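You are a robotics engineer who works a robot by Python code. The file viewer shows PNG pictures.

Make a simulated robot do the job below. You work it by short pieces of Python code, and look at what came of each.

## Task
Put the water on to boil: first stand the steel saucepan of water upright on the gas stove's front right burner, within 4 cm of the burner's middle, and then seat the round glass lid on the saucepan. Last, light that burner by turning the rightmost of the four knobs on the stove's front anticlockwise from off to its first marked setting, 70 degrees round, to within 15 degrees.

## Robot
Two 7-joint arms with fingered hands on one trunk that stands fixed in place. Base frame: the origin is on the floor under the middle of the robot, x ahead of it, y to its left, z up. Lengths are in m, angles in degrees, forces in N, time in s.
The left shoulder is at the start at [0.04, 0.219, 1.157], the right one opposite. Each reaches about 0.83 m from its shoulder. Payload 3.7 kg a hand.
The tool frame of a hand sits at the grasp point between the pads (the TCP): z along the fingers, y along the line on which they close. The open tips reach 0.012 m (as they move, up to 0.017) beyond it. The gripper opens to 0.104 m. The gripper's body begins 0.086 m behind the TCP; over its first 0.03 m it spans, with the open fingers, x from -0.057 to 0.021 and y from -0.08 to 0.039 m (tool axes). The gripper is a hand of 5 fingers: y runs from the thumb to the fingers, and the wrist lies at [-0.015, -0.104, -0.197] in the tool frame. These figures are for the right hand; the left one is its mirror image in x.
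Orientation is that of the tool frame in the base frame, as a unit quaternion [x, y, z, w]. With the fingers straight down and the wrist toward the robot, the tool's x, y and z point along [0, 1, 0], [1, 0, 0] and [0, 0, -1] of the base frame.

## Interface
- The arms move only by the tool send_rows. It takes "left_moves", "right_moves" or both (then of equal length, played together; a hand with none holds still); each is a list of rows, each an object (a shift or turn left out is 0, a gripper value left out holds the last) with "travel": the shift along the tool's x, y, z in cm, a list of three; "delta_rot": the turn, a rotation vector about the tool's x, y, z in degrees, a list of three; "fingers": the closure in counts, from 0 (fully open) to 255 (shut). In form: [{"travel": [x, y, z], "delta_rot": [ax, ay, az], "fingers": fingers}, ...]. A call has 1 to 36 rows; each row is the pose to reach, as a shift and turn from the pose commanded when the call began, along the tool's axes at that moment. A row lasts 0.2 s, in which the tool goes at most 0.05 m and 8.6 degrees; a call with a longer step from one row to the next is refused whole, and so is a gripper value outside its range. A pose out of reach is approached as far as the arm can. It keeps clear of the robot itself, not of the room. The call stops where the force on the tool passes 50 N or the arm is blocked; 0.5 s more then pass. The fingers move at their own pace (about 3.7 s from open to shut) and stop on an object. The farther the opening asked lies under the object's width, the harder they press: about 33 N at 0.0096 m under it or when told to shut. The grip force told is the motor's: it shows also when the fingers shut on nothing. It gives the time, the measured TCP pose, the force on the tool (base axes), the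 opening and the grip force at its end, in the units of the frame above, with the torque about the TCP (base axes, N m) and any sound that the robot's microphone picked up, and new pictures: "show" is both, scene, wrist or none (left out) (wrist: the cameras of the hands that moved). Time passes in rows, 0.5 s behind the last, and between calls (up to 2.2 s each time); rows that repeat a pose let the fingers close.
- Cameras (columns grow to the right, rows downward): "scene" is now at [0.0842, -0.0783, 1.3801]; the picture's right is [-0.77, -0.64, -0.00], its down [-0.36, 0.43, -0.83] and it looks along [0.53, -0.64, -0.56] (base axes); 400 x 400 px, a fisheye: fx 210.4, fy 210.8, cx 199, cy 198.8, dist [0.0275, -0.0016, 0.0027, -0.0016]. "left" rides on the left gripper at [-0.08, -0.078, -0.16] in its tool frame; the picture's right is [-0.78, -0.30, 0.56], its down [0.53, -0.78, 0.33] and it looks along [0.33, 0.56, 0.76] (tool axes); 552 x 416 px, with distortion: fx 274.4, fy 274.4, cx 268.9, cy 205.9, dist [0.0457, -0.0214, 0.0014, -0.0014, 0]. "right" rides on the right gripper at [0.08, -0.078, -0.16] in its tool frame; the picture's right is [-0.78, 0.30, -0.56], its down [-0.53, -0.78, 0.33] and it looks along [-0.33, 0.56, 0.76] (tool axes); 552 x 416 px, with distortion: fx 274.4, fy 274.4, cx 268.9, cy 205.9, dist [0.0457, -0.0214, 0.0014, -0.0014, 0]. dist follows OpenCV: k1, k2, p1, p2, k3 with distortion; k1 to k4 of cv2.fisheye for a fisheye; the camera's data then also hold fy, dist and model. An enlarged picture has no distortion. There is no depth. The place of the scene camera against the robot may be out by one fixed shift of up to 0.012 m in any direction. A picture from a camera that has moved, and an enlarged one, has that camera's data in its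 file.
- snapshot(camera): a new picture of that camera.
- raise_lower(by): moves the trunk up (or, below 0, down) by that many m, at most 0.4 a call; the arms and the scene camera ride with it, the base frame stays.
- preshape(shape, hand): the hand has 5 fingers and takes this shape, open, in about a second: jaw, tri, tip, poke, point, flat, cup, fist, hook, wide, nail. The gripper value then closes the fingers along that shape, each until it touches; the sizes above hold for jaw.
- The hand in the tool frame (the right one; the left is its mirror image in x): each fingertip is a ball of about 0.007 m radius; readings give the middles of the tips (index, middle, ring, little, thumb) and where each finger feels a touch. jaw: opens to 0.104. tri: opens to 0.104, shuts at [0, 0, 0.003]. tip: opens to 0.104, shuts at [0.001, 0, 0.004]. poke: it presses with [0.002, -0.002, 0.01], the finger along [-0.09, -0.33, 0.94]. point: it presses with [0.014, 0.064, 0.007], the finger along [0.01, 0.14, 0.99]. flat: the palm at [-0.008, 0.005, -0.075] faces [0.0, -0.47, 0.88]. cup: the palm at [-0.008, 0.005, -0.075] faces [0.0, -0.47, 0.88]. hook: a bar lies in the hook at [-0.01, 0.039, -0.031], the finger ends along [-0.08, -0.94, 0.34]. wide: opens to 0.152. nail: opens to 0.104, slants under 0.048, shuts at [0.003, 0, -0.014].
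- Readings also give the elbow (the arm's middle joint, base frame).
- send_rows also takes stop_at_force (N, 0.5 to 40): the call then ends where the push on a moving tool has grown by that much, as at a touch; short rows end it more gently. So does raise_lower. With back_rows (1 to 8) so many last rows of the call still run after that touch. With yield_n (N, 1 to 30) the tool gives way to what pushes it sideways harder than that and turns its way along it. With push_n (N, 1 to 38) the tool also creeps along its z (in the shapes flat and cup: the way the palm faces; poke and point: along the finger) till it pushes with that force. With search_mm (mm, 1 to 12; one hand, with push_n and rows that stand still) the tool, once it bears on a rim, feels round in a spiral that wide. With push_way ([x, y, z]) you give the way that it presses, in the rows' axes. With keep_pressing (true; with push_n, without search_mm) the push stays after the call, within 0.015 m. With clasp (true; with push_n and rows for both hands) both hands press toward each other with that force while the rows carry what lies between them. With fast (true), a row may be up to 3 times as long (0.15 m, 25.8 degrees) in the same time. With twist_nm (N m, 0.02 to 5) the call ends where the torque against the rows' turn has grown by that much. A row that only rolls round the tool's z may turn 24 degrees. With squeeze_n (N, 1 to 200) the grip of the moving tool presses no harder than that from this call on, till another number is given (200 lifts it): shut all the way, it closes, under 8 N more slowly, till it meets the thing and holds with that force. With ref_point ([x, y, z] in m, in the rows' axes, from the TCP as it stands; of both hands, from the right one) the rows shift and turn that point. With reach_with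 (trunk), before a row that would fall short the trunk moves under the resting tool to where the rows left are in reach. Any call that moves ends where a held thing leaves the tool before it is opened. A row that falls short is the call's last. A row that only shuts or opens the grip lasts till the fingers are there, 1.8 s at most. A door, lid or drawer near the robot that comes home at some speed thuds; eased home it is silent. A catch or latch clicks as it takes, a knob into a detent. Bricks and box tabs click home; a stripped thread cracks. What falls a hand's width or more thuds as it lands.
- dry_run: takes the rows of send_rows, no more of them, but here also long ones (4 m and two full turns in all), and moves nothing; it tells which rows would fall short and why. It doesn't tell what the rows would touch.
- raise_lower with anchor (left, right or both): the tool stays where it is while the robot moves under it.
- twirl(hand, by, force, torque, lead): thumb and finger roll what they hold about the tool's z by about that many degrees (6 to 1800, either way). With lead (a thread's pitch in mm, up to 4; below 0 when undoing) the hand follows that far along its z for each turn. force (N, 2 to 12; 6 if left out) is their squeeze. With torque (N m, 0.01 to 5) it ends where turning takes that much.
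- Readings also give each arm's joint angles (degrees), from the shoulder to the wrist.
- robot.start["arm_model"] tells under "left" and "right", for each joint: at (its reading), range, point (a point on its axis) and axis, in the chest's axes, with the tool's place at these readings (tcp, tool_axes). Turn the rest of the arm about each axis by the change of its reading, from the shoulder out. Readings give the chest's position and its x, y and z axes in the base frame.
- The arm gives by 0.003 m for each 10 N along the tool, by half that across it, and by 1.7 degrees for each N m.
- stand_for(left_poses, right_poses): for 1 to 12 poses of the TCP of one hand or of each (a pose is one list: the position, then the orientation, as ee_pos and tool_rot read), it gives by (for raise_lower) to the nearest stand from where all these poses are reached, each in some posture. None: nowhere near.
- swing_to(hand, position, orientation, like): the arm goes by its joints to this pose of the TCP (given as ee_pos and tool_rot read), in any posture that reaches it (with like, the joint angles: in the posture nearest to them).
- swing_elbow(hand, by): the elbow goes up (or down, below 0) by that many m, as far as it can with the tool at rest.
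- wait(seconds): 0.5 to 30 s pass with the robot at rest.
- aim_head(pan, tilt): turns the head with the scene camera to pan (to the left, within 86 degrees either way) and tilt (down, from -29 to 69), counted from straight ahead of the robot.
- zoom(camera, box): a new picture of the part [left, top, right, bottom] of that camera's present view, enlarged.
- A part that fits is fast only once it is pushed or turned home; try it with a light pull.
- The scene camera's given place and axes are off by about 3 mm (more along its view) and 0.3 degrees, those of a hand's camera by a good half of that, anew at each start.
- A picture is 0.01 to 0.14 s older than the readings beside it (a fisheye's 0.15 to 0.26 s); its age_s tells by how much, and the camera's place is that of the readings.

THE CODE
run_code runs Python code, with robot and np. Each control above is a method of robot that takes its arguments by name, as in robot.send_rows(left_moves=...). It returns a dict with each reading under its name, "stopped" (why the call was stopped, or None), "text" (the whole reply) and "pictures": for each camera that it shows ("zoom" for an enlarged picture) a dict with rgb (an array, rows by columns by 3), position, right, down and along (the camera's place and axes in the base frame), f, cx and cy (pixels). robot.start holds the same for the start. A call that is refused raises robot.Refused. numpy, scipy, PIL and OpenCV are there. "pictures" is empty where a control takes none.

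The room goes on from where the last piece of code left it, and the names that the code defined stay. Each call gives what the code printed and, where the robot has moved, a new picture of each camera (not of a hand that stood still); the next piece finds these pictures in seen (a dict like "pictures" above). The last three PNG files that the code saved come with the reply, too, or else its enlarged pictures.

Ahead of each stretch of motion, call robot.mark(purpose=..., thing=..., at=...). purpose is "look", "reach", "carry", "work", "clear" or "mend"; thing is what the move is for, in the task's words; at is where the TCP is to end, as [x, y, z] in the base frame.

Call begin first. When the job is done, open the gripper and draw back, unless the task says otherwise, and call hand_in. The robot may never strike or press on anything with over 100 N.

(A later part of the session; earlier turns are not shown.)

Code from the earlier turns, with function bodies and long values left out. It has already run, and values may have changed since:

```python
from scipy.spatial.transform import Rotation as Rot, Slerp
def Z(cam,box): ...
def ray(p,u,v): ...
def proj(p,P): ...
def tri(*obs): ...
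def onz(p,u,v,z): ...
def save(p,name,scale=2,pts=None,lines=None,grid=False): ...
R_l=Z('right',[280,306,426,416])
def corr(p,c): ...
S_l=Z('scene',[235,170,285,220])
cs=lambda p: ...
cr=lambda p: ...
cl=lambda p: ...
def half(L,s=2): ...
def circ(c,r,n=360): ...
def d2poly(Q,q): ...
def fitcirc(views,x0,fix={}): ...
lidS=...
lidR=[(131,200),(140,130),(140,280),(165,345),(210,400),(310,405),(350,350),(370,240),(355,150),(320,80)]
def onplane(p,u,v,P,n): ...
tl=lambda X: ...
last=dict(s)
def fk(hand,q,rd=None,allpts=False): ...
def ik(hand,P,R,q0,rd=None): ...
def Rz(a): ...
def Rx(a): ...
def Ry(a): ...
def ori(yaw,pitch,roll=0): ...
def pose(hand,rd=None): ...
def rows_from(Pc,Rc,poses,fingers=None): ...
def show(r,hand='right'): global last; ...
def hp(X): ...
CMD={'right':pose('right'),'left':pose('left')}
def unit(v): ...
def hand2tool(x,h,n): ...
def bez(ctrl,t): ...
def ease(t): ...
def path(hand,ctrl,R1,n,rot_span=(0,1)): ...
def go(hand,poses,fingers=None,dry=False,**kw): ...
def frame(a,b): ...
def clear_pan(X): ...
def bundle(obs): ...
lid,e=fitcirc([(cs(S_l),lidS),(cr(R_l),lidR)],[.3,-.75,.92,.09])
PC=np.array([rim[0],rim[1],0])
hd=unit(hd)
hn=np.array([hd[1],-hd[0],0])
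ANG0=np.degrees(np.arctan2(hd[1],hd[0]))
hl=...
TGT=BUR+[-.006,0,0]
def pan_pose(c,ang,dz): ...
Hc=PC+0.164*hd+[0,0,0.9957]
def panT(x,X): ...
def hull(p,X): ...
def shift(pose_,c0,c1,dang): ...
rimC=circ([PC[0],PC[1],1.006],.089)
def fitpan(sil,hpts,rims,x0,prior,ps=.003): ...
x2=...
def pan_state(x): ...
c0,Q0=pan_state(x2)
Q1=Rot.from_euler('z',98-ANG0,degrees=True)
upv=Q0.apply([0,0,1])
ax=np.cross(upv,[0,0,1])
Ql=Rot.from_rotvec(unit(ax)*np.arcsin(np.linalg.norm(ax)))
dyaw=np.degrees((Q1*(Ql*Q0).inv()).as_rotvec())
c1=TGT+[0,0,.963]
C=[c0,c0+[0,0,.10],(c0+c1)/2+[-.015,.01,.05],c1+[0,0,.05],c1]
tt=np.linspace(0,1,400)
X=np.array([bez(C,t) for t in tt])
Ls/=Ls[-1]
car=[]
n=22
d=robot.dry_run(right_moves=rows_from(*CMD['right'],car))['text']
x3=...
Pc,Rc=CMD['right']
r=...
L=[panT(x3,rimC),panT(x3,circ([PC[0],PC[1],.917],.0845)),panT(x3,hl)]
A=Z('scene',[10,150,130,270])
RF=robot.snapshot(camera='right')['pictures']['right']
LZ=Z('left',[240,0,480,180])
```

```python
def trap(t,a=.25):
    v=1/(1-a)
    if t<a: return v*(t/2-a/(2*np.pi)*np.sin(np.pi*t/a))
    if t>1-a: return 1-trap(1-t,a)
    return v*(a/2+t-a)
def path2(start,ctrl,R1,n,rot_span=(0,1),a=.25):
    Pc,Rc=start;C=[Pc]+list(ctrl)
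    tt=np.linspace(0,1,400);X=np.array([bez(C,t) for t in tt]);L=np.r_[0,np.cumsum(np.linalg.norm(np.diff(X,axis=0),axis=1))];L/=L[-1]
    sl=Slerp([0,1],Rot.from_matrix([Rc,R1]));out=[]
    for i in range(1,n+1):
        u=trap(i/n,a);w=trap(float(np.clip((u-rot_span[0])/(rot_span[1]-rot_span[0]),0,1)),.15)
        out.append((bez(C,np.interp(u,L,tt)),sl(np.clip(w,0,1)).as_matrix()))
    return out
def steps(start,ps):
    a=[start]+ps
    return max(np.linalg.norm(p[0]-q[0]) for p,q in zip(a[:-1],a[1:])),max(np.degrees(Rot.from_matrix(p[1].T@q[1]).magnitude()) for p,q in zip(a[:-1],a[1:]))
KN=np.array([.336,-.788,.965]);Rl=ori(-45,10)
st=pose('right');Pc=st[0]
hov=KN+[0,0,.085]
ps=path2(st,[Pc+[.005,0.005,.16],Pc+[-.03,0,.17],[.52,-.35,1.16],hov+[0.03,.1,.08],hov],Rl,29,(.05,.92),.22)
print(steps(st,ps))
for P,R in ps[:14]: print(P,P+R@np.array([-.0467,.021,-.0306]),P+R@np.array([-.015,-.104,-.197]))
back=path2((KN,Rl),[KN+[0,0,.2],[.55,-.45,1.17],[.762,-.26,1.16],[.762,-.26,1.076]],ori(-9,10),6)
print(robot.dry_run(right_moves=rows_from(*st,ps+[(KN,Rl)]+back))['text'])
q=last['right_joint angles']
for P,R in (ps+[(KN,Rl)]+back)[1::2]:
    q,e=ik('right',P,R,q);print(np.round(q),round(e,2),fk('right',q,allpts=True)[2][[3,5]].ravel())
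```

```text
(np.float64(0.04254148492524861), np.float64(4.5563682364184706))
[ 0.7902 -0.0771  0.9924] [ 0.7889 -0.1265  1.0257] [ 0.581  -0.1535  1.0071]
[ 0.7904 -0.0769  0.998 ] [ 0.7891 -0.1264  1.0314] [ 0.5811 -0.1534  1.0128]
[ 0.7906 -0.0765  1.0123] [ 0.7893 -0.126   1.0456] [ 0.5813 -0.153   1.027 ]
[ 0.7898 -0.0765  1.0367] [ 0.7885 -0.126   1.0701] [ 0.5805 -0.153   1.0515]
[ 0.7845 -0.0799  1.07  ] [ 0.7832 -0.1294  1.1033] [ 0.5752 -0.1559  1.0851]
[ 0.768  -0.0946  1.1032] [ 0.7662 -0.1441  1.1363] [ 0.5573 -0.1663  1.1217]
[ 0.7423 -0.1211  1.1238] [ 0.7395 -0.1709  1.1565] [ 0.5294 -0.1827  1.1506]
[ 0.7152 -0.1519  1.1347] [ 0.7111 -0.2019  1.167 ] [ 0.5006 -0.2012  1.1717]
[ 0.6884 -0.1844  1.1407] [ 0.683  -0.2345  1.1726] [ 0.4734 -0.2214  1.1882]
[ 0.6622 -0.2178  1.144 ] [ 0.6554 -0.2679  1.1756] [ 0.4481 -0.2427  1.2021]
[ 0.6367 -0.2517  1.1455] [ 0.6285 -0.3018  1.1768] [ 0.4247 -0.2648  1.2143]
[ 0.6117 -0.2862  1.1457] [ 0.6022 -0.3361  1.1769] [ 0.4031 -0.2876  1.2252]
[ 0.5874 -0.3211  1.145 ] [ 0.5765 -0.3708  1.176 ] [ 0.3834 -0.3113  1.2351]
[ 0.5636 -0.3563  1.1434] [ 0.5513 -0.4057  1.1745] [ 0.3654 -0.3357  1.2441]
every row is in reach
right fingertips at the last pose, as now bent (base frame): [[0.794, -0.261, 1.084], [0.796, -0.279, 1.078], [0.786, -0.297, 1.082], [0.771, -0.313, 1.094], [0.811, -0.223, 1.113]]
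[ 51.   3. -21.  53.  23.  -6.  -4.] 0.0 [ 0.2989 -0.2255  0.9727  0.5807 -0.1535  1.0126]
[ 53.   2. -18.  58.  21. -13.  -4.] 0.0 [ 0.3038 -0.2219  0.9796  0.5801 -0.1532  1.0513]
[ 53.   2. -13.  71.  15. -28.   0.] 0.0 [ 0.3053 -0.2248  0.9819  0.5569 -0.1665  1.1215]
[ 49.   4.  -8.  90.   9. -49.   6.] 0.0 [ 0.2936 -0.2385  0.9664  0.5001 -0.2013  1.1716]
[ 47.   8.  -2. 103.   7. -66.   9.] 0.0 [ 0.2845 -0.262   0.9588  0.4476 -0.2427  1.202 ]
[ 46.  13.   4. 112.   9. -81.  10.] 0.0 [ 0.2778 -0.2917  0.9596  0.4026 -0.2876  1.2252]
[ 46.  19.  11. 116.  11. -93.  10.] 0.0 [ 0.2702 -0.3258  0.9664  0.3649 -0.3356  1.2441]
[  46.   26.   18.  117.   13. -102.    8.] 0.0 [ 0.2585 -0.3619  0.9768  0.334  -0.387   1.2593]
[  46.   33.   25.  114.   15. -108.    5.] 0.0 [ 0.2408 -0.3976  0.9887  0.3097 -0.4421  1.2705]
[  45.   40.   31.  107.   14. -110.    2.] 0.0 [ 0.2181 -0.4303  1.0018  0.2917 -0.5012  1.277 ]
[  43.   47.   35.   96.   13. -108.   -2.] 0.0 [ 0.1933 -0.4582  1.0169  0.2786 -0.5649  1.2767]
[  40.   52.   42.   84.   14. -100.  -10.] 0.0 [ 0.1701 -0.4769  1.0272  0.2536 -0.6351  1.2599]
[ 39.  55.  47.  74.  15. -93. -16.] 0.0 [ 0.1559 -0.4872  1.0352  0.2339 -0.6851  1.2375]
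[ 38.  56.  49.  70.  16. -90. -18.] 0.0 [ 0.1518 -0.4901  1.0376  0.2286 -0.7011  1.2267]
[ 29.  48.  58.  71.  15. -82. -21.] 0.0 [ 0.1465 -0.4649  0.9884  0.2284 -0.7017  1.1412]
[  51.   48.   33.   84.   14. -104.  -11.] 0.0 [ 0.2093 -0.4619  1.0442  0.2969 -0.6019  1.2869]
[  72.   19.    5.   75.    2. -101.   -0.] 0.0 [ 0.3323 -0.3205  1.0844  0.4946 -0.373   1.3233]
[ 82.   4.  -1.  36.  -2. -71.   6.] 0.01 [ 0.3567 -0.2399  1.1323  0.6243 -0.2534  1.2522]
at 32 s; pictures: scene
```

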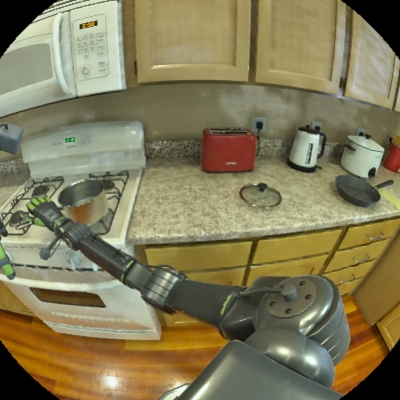

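```python
import re
def sync(hand):
    def tips(tr):
        t=robot.dry_run(**{hand+'_moves':[{'travel':tr,'delta_rot':[0,0,0]}]})['text']
        return np.array(eval(re.search(r'\(base frame\): (\[\[.*\]\])',t).group(1))).mean(0)
    o=tips([0,0,0]);M=np.array([(tips([float(v) for v in e*300])-o)/3 for e in np.eye(3)]).T
    U,_,V=np.linalg.svd(M);R=U@V
    return o-R@np.array(last[hand+'_fingertips']).mean(0),R
Ps,Rs=sync('right');print(Ps-CMD['right'][0],np.degrees(Rot.from_matrix(Rs@CMD['right'][1].T).as_rotvec()))
CMD['right']=(Ps,Rs);st=CMD['right'];Pc=st[0]
ps=path2(st,[Pc+[.005,0.005,.16],Pc+[-.02,0,.15],[.55,-.38,1.11],hov+[0.04,.1,.06],hov],Rl,28,(.12,1.0),.22)
print(steps(st,ps))
d=robot.dry_run(right_moves=rows_from(*st,ps+[(KN,Rl)]+back))['text'];print(d)
if 'every row' in d:
    robot.mark(purpose='reach',thing='round glass lid',at=[float(v) for v in KN])
    r=go('right',ps)
    r=show(robot.preshape(shape='tri',hand='right'))
    R_l2=robot.snapshot(camera='right')['pictures']['right'];save(cr(R_l2),'a.png',2,lines=[circ(lid[:3],lid[3]),circ(KN,.0205)])
    S_p2=Z('scene',[48,165,114,231]);save(S_p2,'b.png',2.5)
    L_p2=Z('left',[320,0,480,120]);save(L_p2,'c.png',2)
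```

```text
Traceback (most recent call last):
  File "code31", line 10, in <module>
    Ps,Rs=sync('right');print(Ps-CMD['right'][0],np.degrees(Rot.from_matrix(Rs@CMD['right'][1].T).as_rotvec()))
          ~~~~^^^^^^^^^
  File "code31", line 7, in sync
    o=tips([0,0,0]);M=np.array([(tips([float(v) for v in e*300])-o)/3 for e in np.eye(3)]).T
                                 ~~~~^^^^^^^^^^^^^^^^^^^^^^^^^^^
  File "code31", line 5, in tips
    t=robot.dry_run(**{hand+'_moves':[{'travel':tr,'delta_rot':[0,0,0]}]})['text']
      ~~~~~~~~~~~~~^^^^^^^^^^^^^^^^^^^^^^^^^^^^^^^^^^^^^^^^^^^^^^^^^^^^^^^
Refused: 300.0 is not a number from -150 to 150
at 32 s; pictures: scene
```

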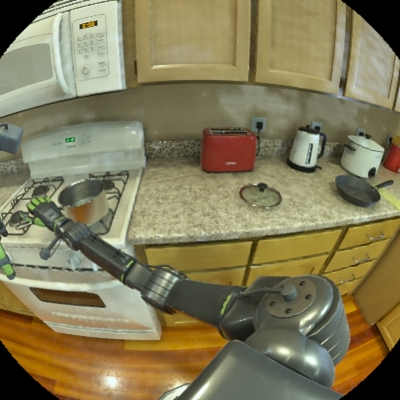

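```python
def sync(hand):
    def tips(tr):
        t=robot.dry_run(**{hand+'_moves':[{'travel':tr,'delta_rot':[0,0,0]}]})['text']
        return np.array(eval(re.search(r'\(base frame\): (\[\[.*\]\])',t).group(1))).mean(0)
    o=tips([0,0,0]);M=np.array([(tips([float(v) for v in e*100])-o) for e in np.eye(3)]).T
    U,_,V=np.linalg.svd(M);R=U@V
    return o-R@np.array(last[hand+'_fingertips']).mean(0),R
Ps,Rs=sync('right');print(Ps-CMD['right'][0],np.degrees(Rot.from_matrix(Rs@CMD['right'][1].T).as_rotvec()))
```

```text
[ 0.0003  0.0002 -0.0002] [ 0.0065 -0.0087 -0.003 ]
at 32 s; pictures: scene
```

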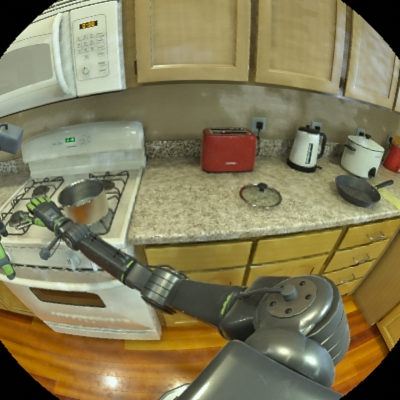

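```python
st=CMD['right'];Pc=st[0]
ps=path2(st,[Pc+[.005,0.005,.16],Pc+[-.02,0,.15],[.55,-.38,1.11],hov+[0.04,.1,.06],hov],Rl,28,(.12,1.0),.22)
print(steps(st,ps))
d=robot.dry_run(right_moves=rows_from(*st,ps+[(KN,Rl)]+back))['text'];print(d)
if 'every row' in d:
    robot.mark(purpose='reach',thing='round glass lid',at=[float(v) for v in KN])
    r=go('right',ps)
    r=show(robot.preshape(shape='tri',hand='right'))
    R_l2=robot.snapshot(camera='right')['pictures']['right'];save(cr(R_l2),'a.png',2,lines=[circ(lid[:3],lid[3]),circ(KN,.0205)])
    S_p2=Z('scene',[48,165,114,231]);save(S_p2,'b.png',2.5)
    L_p2=Z('left',[320,0,480,120]);save(L_p2,'c.png',2)
```

```text
(np.float64(0.043197491908674016), np.float64(4.635017268436539))
every row is in reach
right fingertips at the last pose, as now bent (base frame): [[0.793, -0.257, 1.097], [0.795, -0.275, 1.092], [0.785, -0.293, 1.097], [0.77, -0.309, 1.109], [0.809, -0.218, 1.125]]
time_s: 38.4
right_ee_pos: [0.3363, -0.7877, 1.0495]
right_tool_rot: [0.919, 0.384, 0.033, 0.079]
right_contact_force: [-0.1, -0.1, 0.9]
right_wrist_torque: [0.01, -0.02, 0.03]
right_finger_gap: 0.0401
right_grasp_force: 0.0
right_shape: hook
right_fingertips: [[0.008, 0.0331, -0.0167], [-0.0092, 0.037, -0.0099], [-0.0278, 0.0307, -0.0146], [-0.0467, 0.021, -0.0306], [0.0486, 0.0474, -0.042]]
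right_joint angles: [19.6, 64.6, 46.4, 71.1, 33.1, -85.5, -5.7]
right_elbow: [0.0941, -0.5131, 1.0436]
right joints allow a turn about the tool's z of: [110.0, -40.0]
trunk travel left (down, up): [-0.394, 0.077]
chest position: [0.001, -0.0034, 1.1551]
chest axes: [[1.0, 0.0, -0.0013], [0.0, 1.0, 0.0026], [0.0013, -0.0026, 1.0]]
head pan, tilt: [-50.3, 34.1]
err mm [ 0.3  0.3 -0.5] deg [0.1219 0.1241 0.3547]
time_s: 39.3
right_ee_pos: [0.3362, -0.7877, 1.0495]
right_tool_rot: [0.919, 0.384, 0.033, 0.079]
right_contact_force: [-0.2, -0.4, -0.2]
right_wrist_torque: [-0.01, 0.02, -0.02]
right_finger_gap: 0.0968
right_grasp_force: 0.1
right_shape: tri
right_fingertips: [[0.0079, 0.0569, 0.0041], [-0.009, 0.0569, 0.0026], [-0.0255, -0.0054, -0.0503], [-0.0369, -0.0074, -0.0567], [0.0035, -0.0548, 0.0031]]
right_joint angles: [19.6, 64.6, 46.5, 71.1, 33.1, -85.5, -5.7]
right_elbow: [0.0941, -0.5131, 1.0436]
trunk travel left (down, up): [-0.394, 0.077]
chest position: [0.001, -0.0034, 1.1551]
chest axes: [[1.0, 0.0, -0.0012], [0.0, 1.0, 0.0026], [0.0012, -0.0026, 1.0]]
head pan, tilt: [-50.3, 34.1]
at 39 s; pictures: scene, right, a.png, b.png, c.png
```

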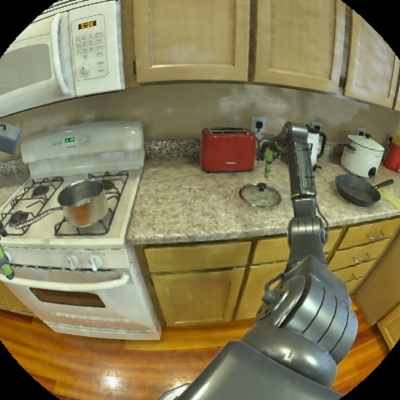

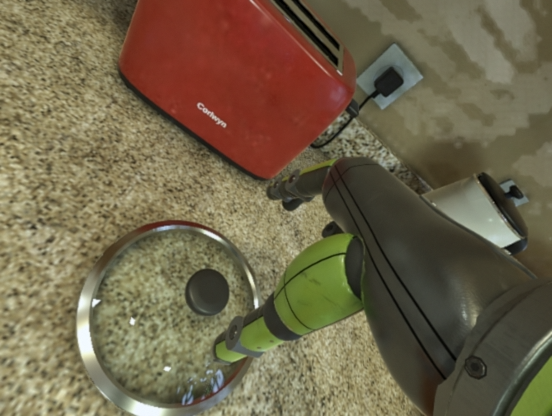

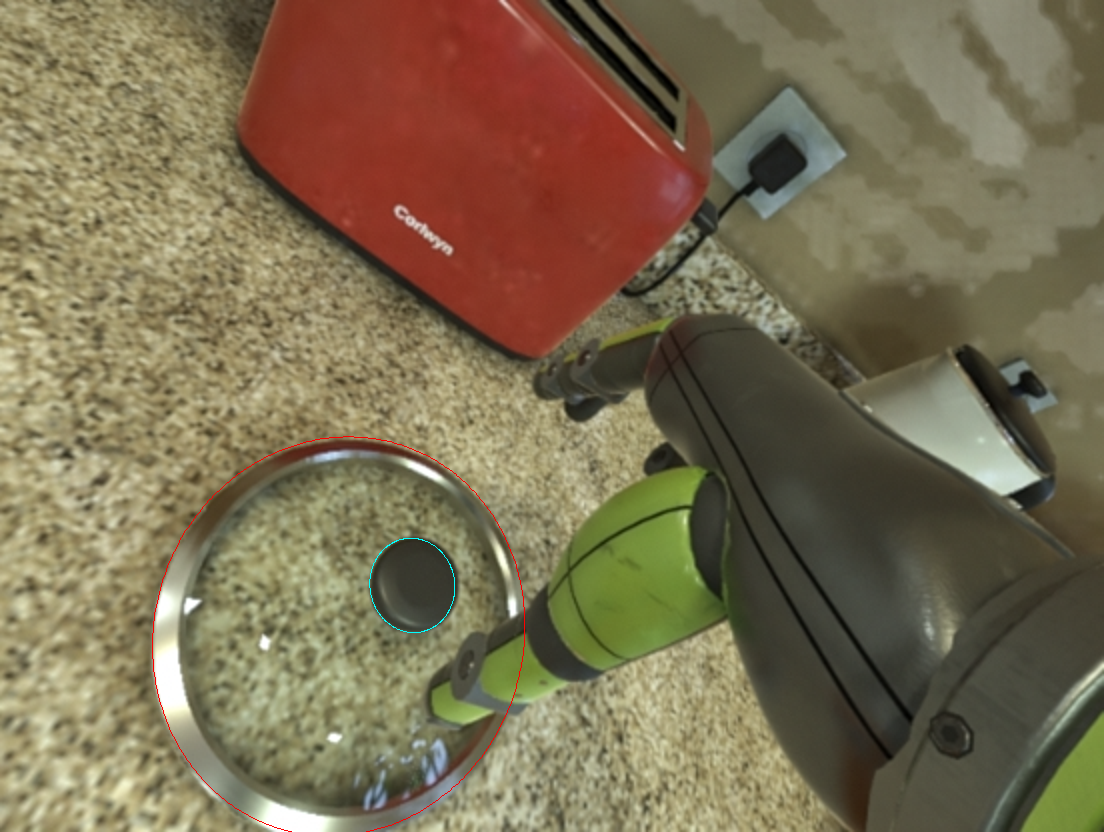

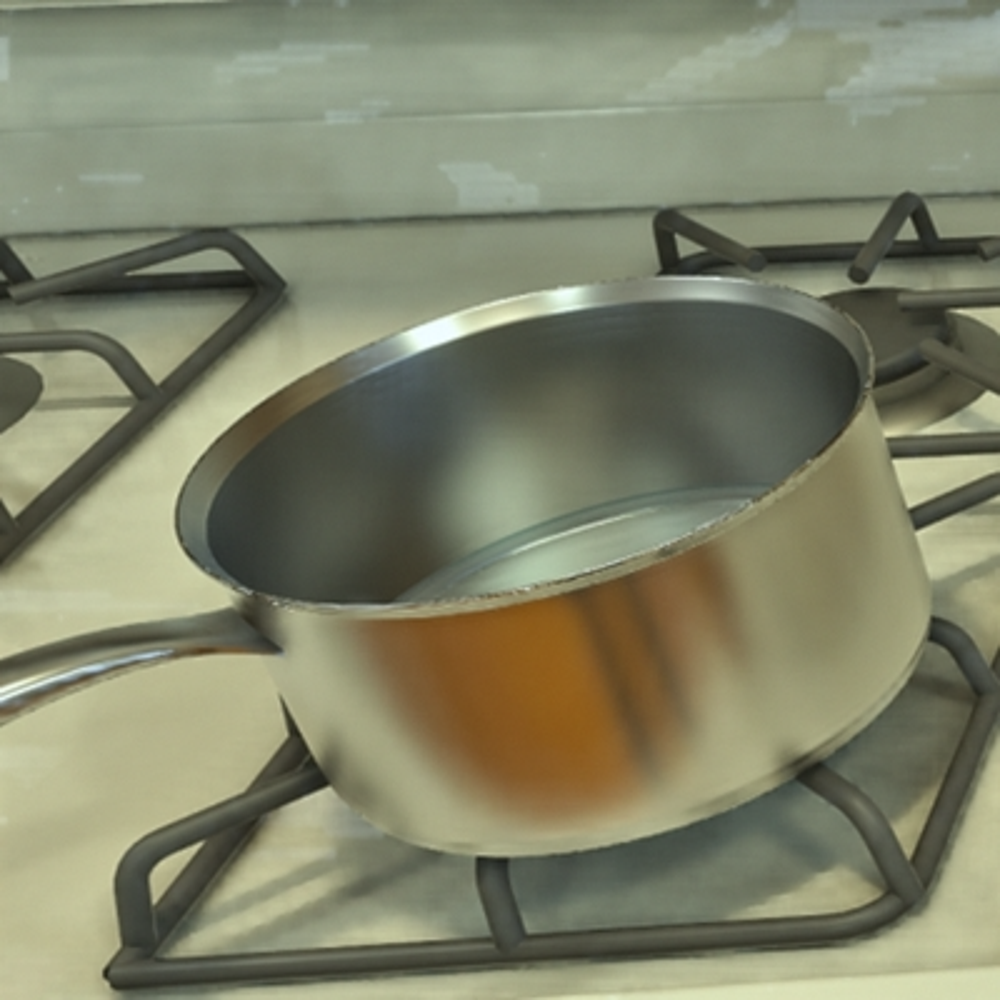

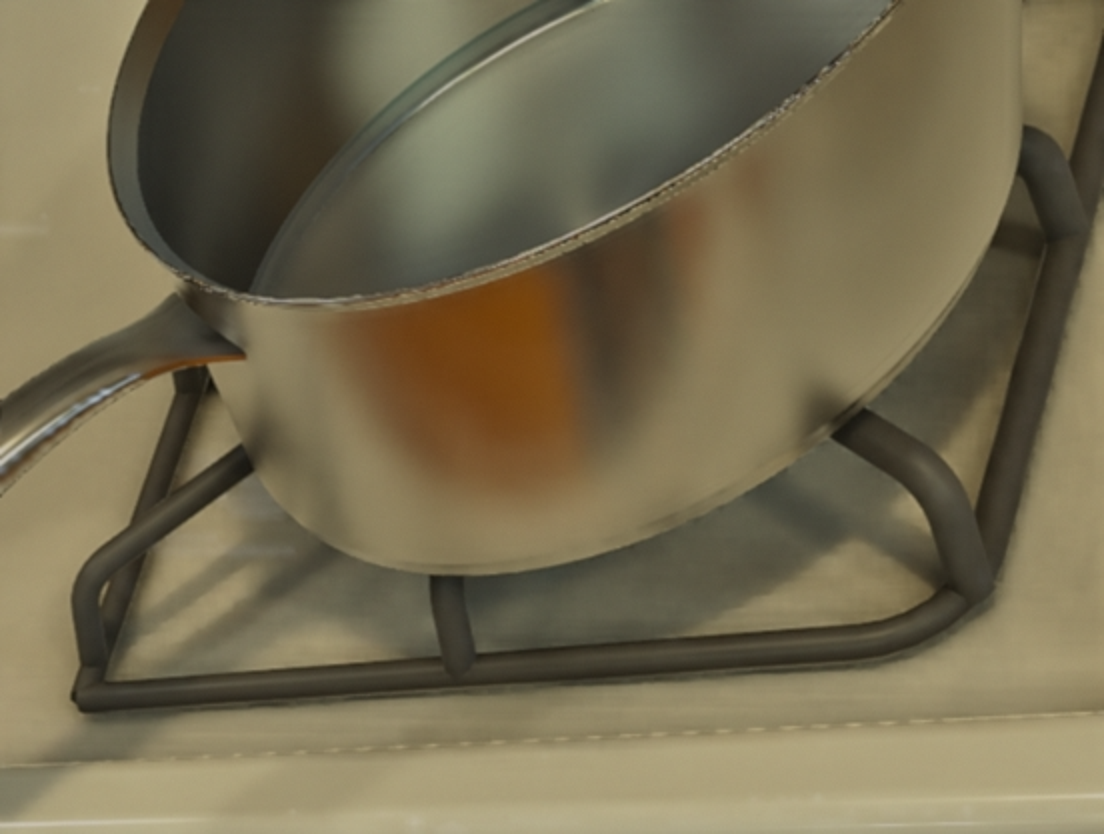

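```python
rimS2=half([(174,525),(200,457),(290,384),(400,332),(520,294),(670,275),(790,288),(860,328),(873,375),(830,447),(730,520),(600,573),(450,603),(320,607),(220,578)],2.5)
rimL2=half([(107,150),(120,55),(135,230),(200,281),(310,302),(430,289),(560,243),(690,175),(800,96),(890,8)])
rim2,e=fitcirc([(cs(S_p2),rimS2),(cl(L_p2),rimL2)],[.77,-.26,1.035,.089]);print('rim',rim2,e)
rim2f,e=fitcirc([(cs(S_p2),rimS2),(cl(L_p2),rimL2)],[.77,-.26,1.035,.089],{2:1.035});print('rim',rim2f,e)
botS2=half([(370,822),(440,852),(520,857),(650,834),(760,796),(860,733),(915,668)],2.5)
botL2=half([(300,525),(380,566),(490,576),(620,547),(760,483),(900,371),(975,272)])
bot2,e=fitcirc([(cs(S_p2),botS2),(cl(L_p2),botL2)],[.77,-.26,.945,.084]);print('bot',bot2,e)
bot2f,e=fitcirc([(cs(S_p2),botS2),(cl(L_p2),botL2)],[.77,-.26,.945,.084],{2:.945});print('bot',bot2f,e)
R_l3=Z('right',[40,206,320,416]);save(R_l3,'a.png',2)
S_l3=Z('scene',[232,150,298,216]);save(cs(S_l3),'b.png',2.5,lines=[circ(KN,.0205)],pts=[pose('right')[0]+pose('right')[1]@np.array(t) for t in last['right_fingertips']])
```

```text
rim [ 0.7629 -0.257   1.0314  0.0904] [ 0.4 -0.4 -0.5 -0.3 -1.  -0.5  0.4  1.   0.6 -0.1 -1.5 -1.5 -0.1  0.3
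  2.2 -0.3 -2.2  1.3  1.1 -0.1 -1.7 -1.  -1.  -0.5  1.8]
rim [ 0.7577 -0.2552  1.035   0.0894] [ 1.2  0.8  0.6  0.6 -0.1  0.2  0.7  0.4 -0.8 -1.6 -2.9 -2.8 -1.2 -0.6
  1.8 -1.1 -2.8  0.7  0.9  0.1 -1.3 -0.3 -0.2  0.5  3. ]
bot [ 0.7618 -0.2558  0.9398  0.0836] [ 1.6  0.5  0.4  0.9 -0.5 -0.7 -0.2 -0.8 -0.4 -0.9  0.2 -0.   0.5  0. ]
bot [ 0.7562 -0.2537  0.945   0.0828] [ 1.6 -0.4 -1.  -0.7 -2.3 -2.6 -2.1 -0.6 -0.  -0.4  0.8  0.7  1.5  1.2]
at 39 s; pictures: a.png, b.png
```

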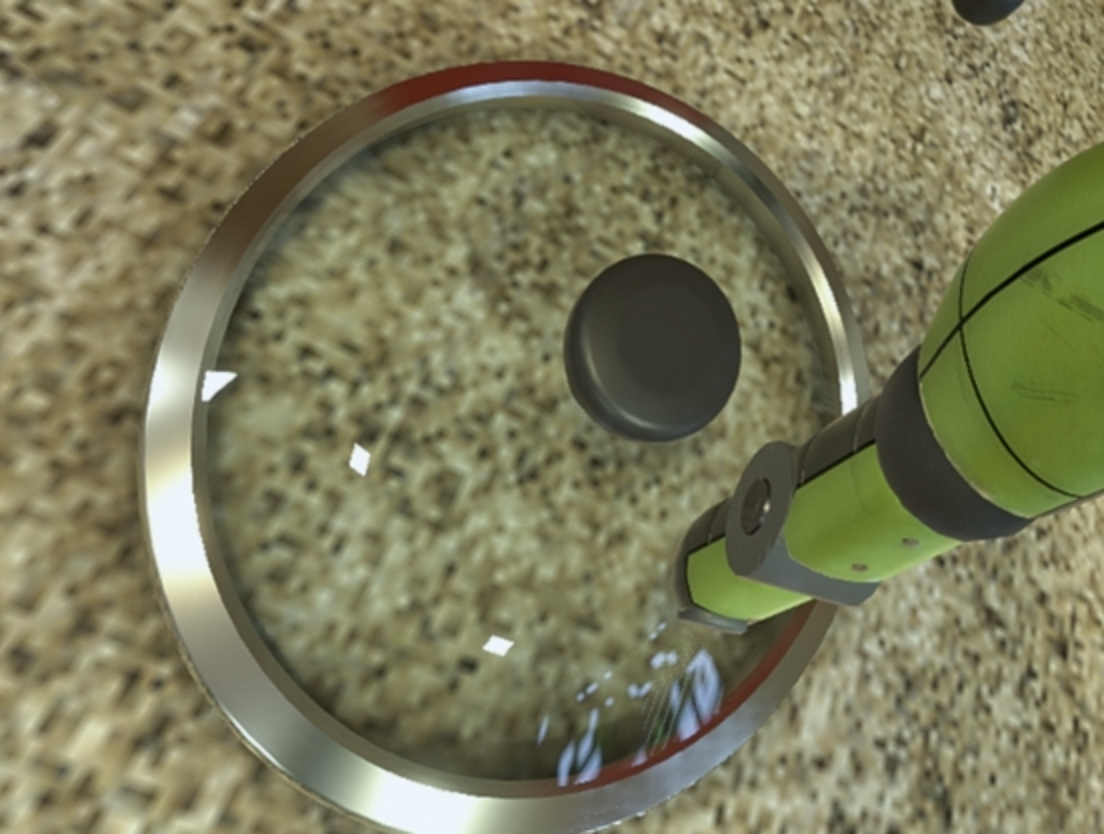

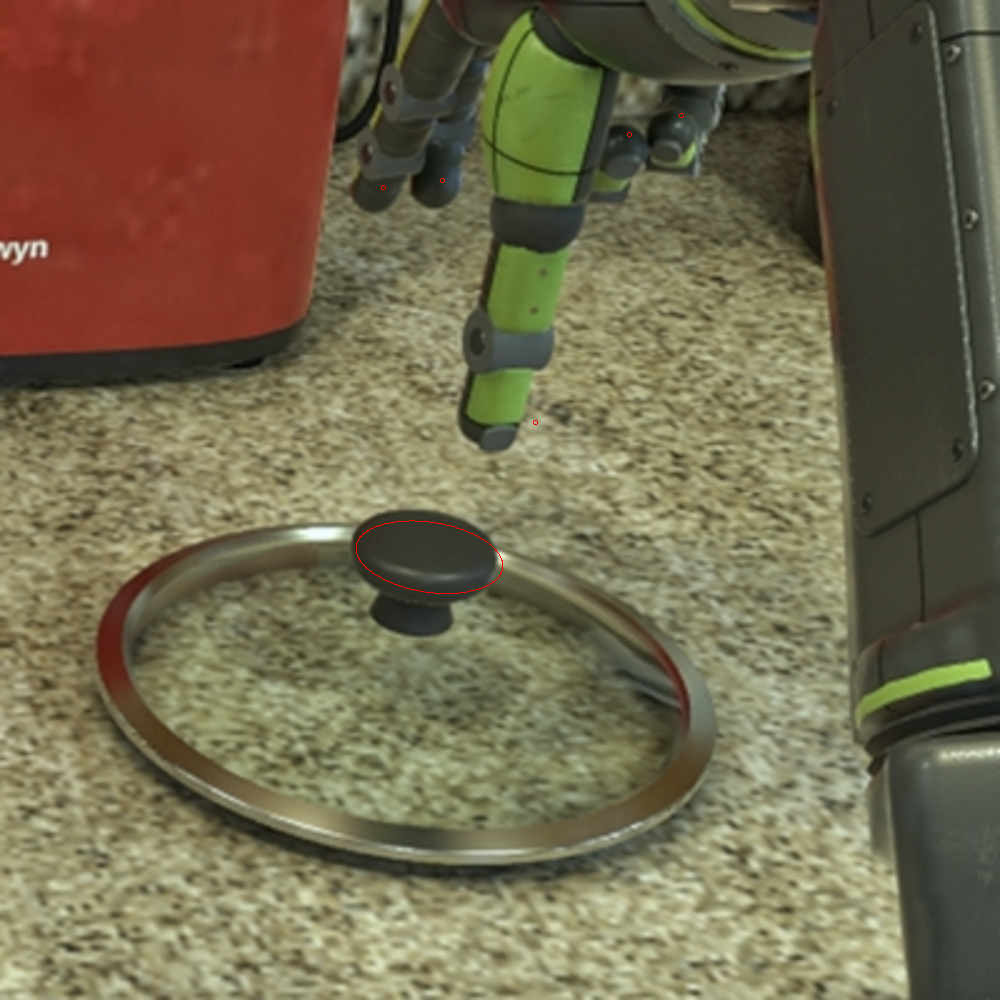

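```python
k,e=tri((cs(S_l),*half([(419,273)])[0]),(cr(R_l),325,221),(cr(R_l3),*half([(653,348)])[0]));print(k,e,tri((cr(R_l),325,221),(cr(R_l3),*half([(653,348)])[0])))
lidR3=half([(138,460),(160,335),(215,225),(310,130),(420,75),(530,60),(640,83),(750,155),(830,270),(868,385),(800,668),(700,772),(600,826),(340,814),(230,725),(160,595)])
lid3,e=fitcirc([(cs(S_l),lidS),(cr(R_l),lidR),(cr(R_l3),lidR3)],lid);print('lid',lid3,e)
print('lid r only',fitcirc([(cr(R_l),lidR),(cr(R_l3),lidR3)],lid))
KN=onz(cr(R_l3),*half([(653,348)])[0],0.9652);print(KN)
Pl=KN-Rl@np.array([-.001,0,.0035])+[0,0,-.0072];print(Pl)
if np.linalg.norm(k-KN)<.004:
    r=go('right',path('right',[Pl],Rl,7),fingers=[20,40,60,80,95,95,95])
    R_l4=Z('right',[100,120,380,400]);save(R_l4,'a.png',2)
    S_l4=Z('scene',[236,160,290,214]);save(S_l4,'b.png',2.5)
```

```text
[ 0.3356 -0.7873  0.9661] [0.0014, 0.0012, 0.0002] (array([ 0.3349, -0.7871,  0.9671]), [0.0005, 0.0005])
lid [ 0.3363 -0.7882  0.9227  0.0904] [-0.5 -2.9 -2.2 -2.1 -1.4 -0.3 -0.3  3.   5.3  0.7 -1.8 -2.9 -3.  -1.5
 -0.2  1.1  1.1  0.6  0.6 -0.  -3.3 -2.4 -1.8 -0.6  0.6  0.5  0.9  1.
  1.4  0.9  0.4  0.6  1.5  2.2 -0.6  0.5  1.  -0.1 -2.1 -0.4  1.2]
lid r only (array([ 0.3357, -0.7877,  0.9238,  0.09  ]), array([-0.3, -0.4, -0.5, -0.1, -0.2, -2.4, -1.5, -1.2, -0.4,  0.5, -0.2,
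        0. , -0.1,  0.3, -0.1, -0.4, -0.1,  1.1,  2.2, -0.3,  1.3,  2. ,
        1. , -1.4, -0.1,  1. ]))
[ 0.3355 -0.7879  0.9652]
[ 0.3357 -0.7868  0.9614]
time_s: 41.3
right_ee_pos: [0.3356, -0.7878, 0.9616]
right_tool_rot: [0.92, 0.384, 0.033, 0.078]
right_contact_force: [0.2, 0.1, -0.9]
right_wrist_torque: [-0.04, -0.02, 0.03]
right_finger_gap: 0.0634
right_grasp_force: 0.0
right_shape: tri
right_fingertips: [[0.0089, 0.0386, 0.0038], [-0.0089, 0.0387, 0.0041], [-0.0251, -0.0067, -0.0544], [-0.0356, -0.0077, -0.0622], [-0.0002, -0.0404, 0.0032]]
right_joint angles: [13.0, 54.4, 52.6, 72.6, 29.6, -77.9, -9.4]
right_elbow: [0.0913, -0.4874, 0.9916]
right joints allow a turn about the tool's z of: [110.0, -50.0]
trunk travel left (down, up): [-0.394, 0.077]
chest position: [0.001, -0.0033, 1.1551]
chest axes: [[1.0, 0.0, -0.0012], [0.0, 1.0, 0.0025], [0.0012, -0.0025, 1.0]]
head pan, tilt: [-50.3, 34.1]
err mm [-0.1361 -1.0194  0.1532] deg [0.2364 0.1715 0.3146]
at 41 s; pictures: scene, right, a.png, b.png
```

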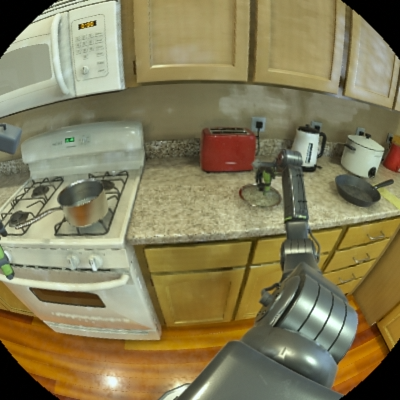

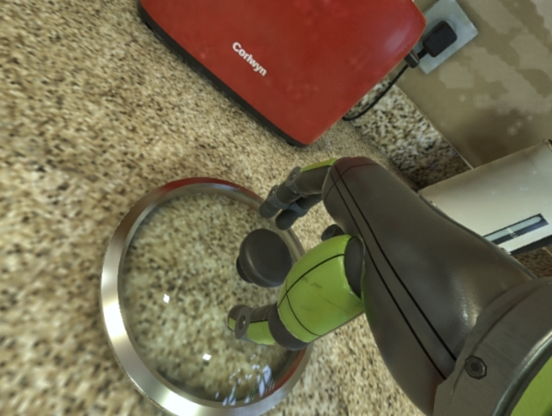

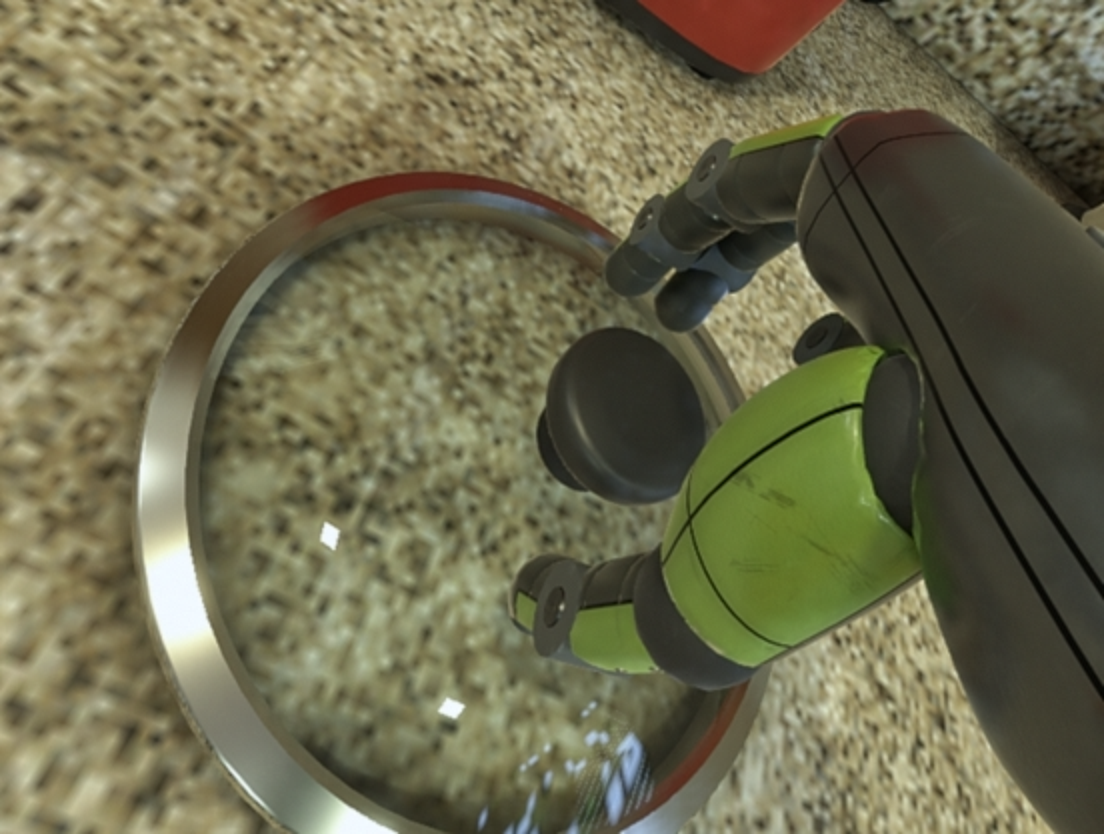

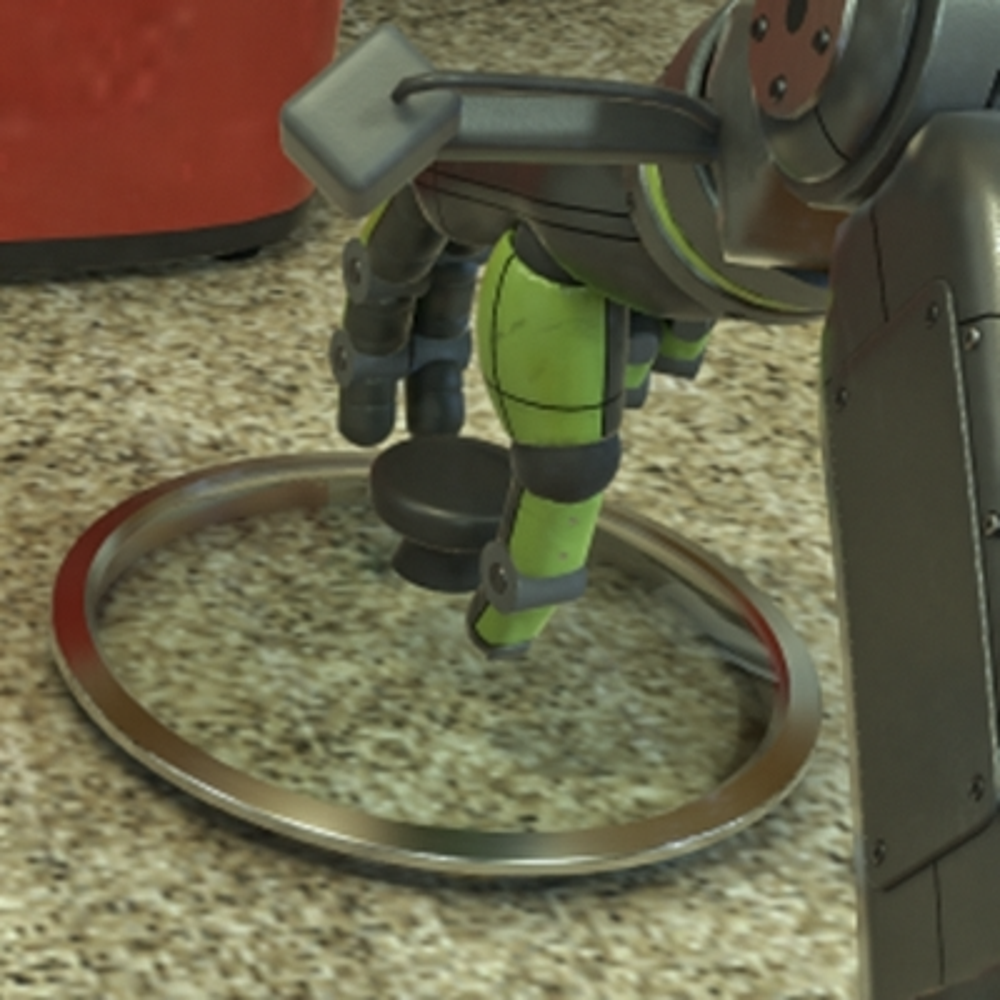

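```python
lidR4=half([(133,520),(150,390),(210,275),(310,199),(435,171),(540,192),(600,225),(720,345),(745,745),(690,810),(260,815),(180,710),(145,620)])
print('lid',fitcirc([(cr(R_l3),lidR3),(cr(R_l4),lidR4)],lid))
r=go('right',[CMD['right']]*3,fingers=255,squeeze_n=14)
R_l5=Z('right',[90,140,370,416]);save(cr(R_l5),'a.png',2,lines=[circ([.3357,-.7877,.9238],.09),circ(KN,.0205)])
S_l5=Z('scene',[236,160,290,214]);save(S_l5,'b.png',2.5)
```

```text
lid (array([ 0.3356, -0.787 ,  0.9245,  0.0895]), array([ 0.1,  0.2, -0.2,  0.1, -0.6, -1.1, -0.8,  0.4,  1.4, -1.1,  0.7,
        1.6,  0.9, -1. ,  0.4,  1.4,  0.9,  1. ,  0.5,  1.4,  0.2, -0.5,
        0.1, -1.9, -2.5,  1.8, -1.8, -1.6, -0.9]))
time_s: 44.4
right_ee_pos: [0.3341, -0.7854, 0.9625]
right_tool_rot: [0.92, 0.384, 0.032, 0.074]
right_contact_force: [-1.2, 1.8, 3.1]
right_mean force: [-0.65, 0.47, 1.66]
right_wrist_torque: [0.28, 0.24, 0.05]
right_finger_gap: 0.0289
right_grasp_force: 13.9
right_shape: tri
right_fingertips: [[0.0093, 0.024, 0.0035], [-0.0087, 0.0245, 0.0043], [-0.0254, -0.007, -0.0632], [-0.0357, -0.0072, -0.0674], [0.0004, -0.0211, 0.0023]]
right_touch: [[0.0081, 0.0199, 0.0015], [-0.0077, 0.0204, 0.0019], -, -, [0.0011, -0.0208, 0.0057]]
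right_joint angles: [13.1, 54.8, 52.4, 72.2, 29.8, -78.5, -9.3]
right_elbow: [0.0907, -0.4878, 0.9945]
right joints allow a turn about the tool's z of: [110.0, -50.0]
trunk travel left (down, up): [-0.394, 0.077]
chest position: [0.0019, -0.0019, 1.1561]
chest axes: [[1.0, 0.0, -0.0008], [0.0, 1.0, 0.0018], [0.0008, -0.0018, 1.0]]
head pan, tilt: [-50.3, 34.1]
err mm [-1.6361  1.3806  1.0532] deg [0.6146 0.4517 0.3207]
at 44 s; pictures: scene, right, a.png, b.png
```

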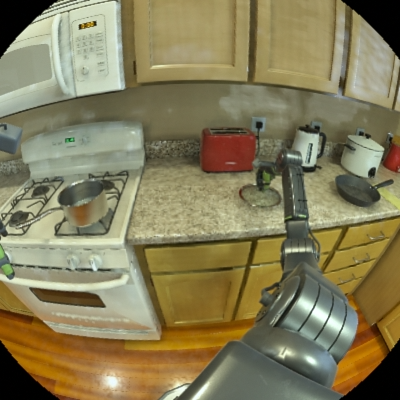

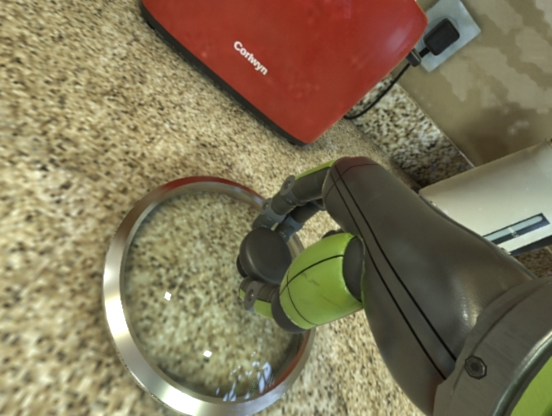

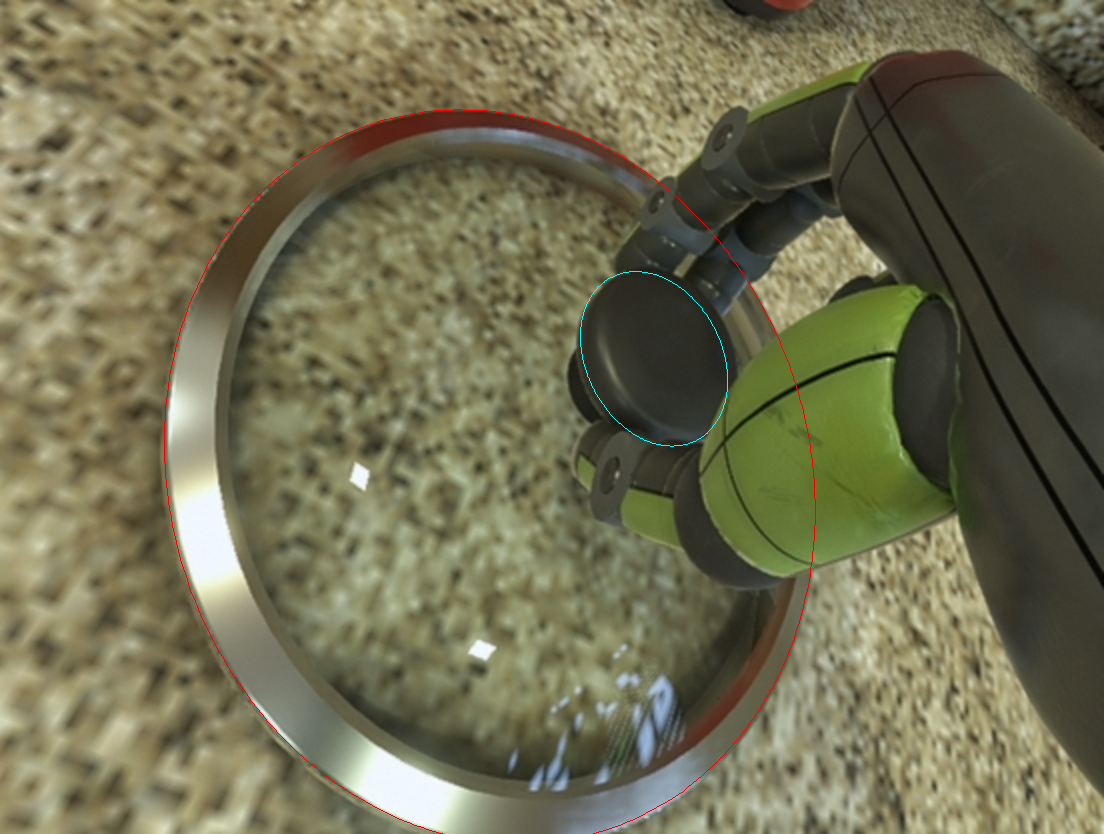

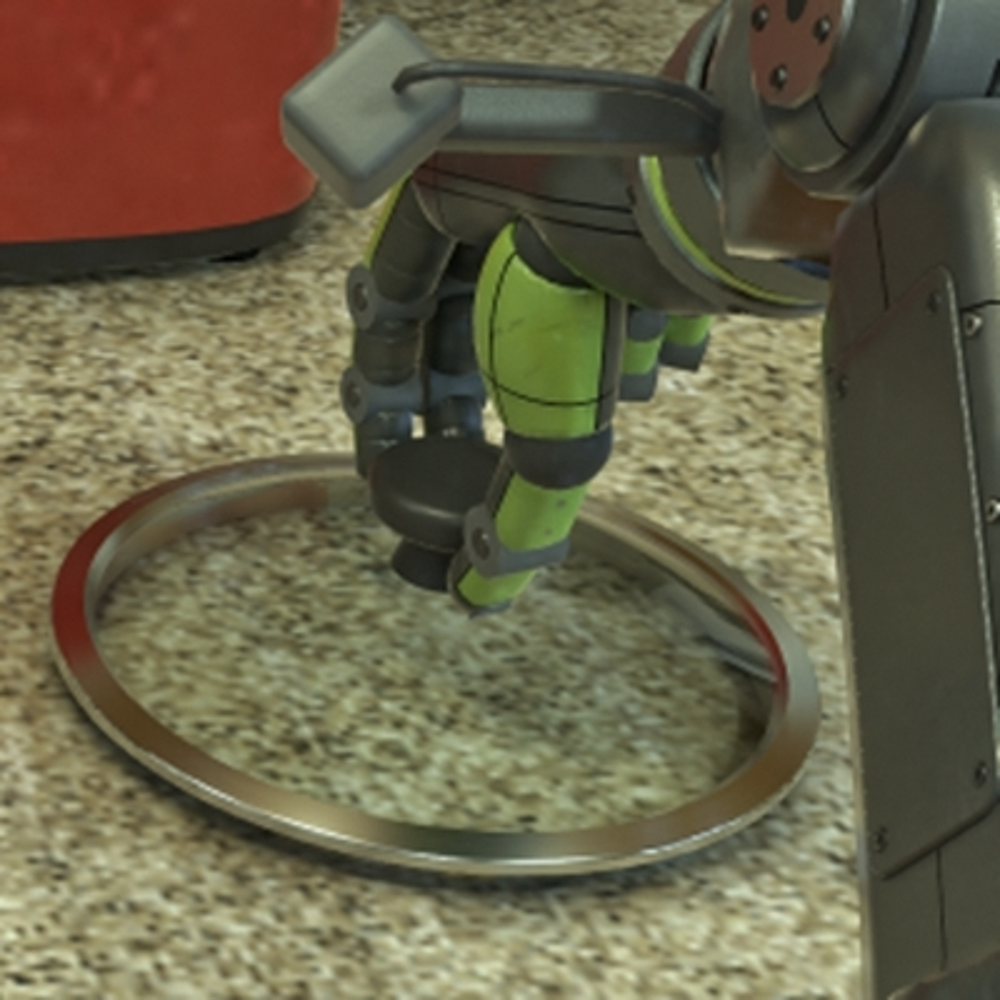

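```python
robot.mark(purpose='carry',thing='round glass lid',at=[0.761,-0.256,1.072])
r=go('right',path('right',[Pl+[0,0,.03]],Rl,5))
R_l6=Z('right',[90,140,370,416]);save(cr(R_l6),'a.png',2,lines=[circ([.3357,-.7877,.9538],.09),circ(KN+[0,0,.03],.0205)])
S_l6=Z('scene',[236,155,290,209]);save(cs(S_l6),'b.png',2.5,lines=[circ([.3357,-.7877,.9538],.09)])
```

```text
time_s: 45.8
right_ee_pos: [0.3363, -0.7874, 0.9916]
right_tool_rot: [0.92, 0.383, 0.032, 0.077]
right_contact_force: [-0.2, 0.7, -2.6]
right_wrist_torque: [-0.02, 0.02, 0.01]
right_finger_gap: 0.0289
right_grasp_force: 13.8
right_shape: tri
right_fingertips: [[0.0093, 0.024, 0.0035], [-0.0087, 0.0245, 0.0043], [-0.0245, -0.0049, -0.0663], [-0.0368, -0.0057, -0.0711], [0.0004, -0.0211, 0.0023]]
right_touch: [[0.0073, 0.0198, 0.0017], [-0.0074, 0.0192, 0.0018], -, -, [0.0006, -0.0188, 0.0006]]
right_joint angles: [14.8, 57.3, 51.3, 73.1, 30.3, -81.1, -8.0]
right_elbow: [0.0906, -0.4956, 1.0048]
right joints allow a turn about the tool's z of: [110.0, -50.0]
trunk travel left (down, up): [-0.394, 0.077]
chest position: [0.0021, -0.0034, 1.1563]
chest axes: [[1.0, 0.0, -0.0014], [0.0, 1.0, 0.003], [0.0014, -0.003, 1.0]]
head pan, tilt: [-50.3, 34.1]
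err mm [ 0.5639 -0.6194  0.1532] deg [0.3021 0.3115 0.2038]
at 46 s; pictures: scene, right, a.png, b.png
```

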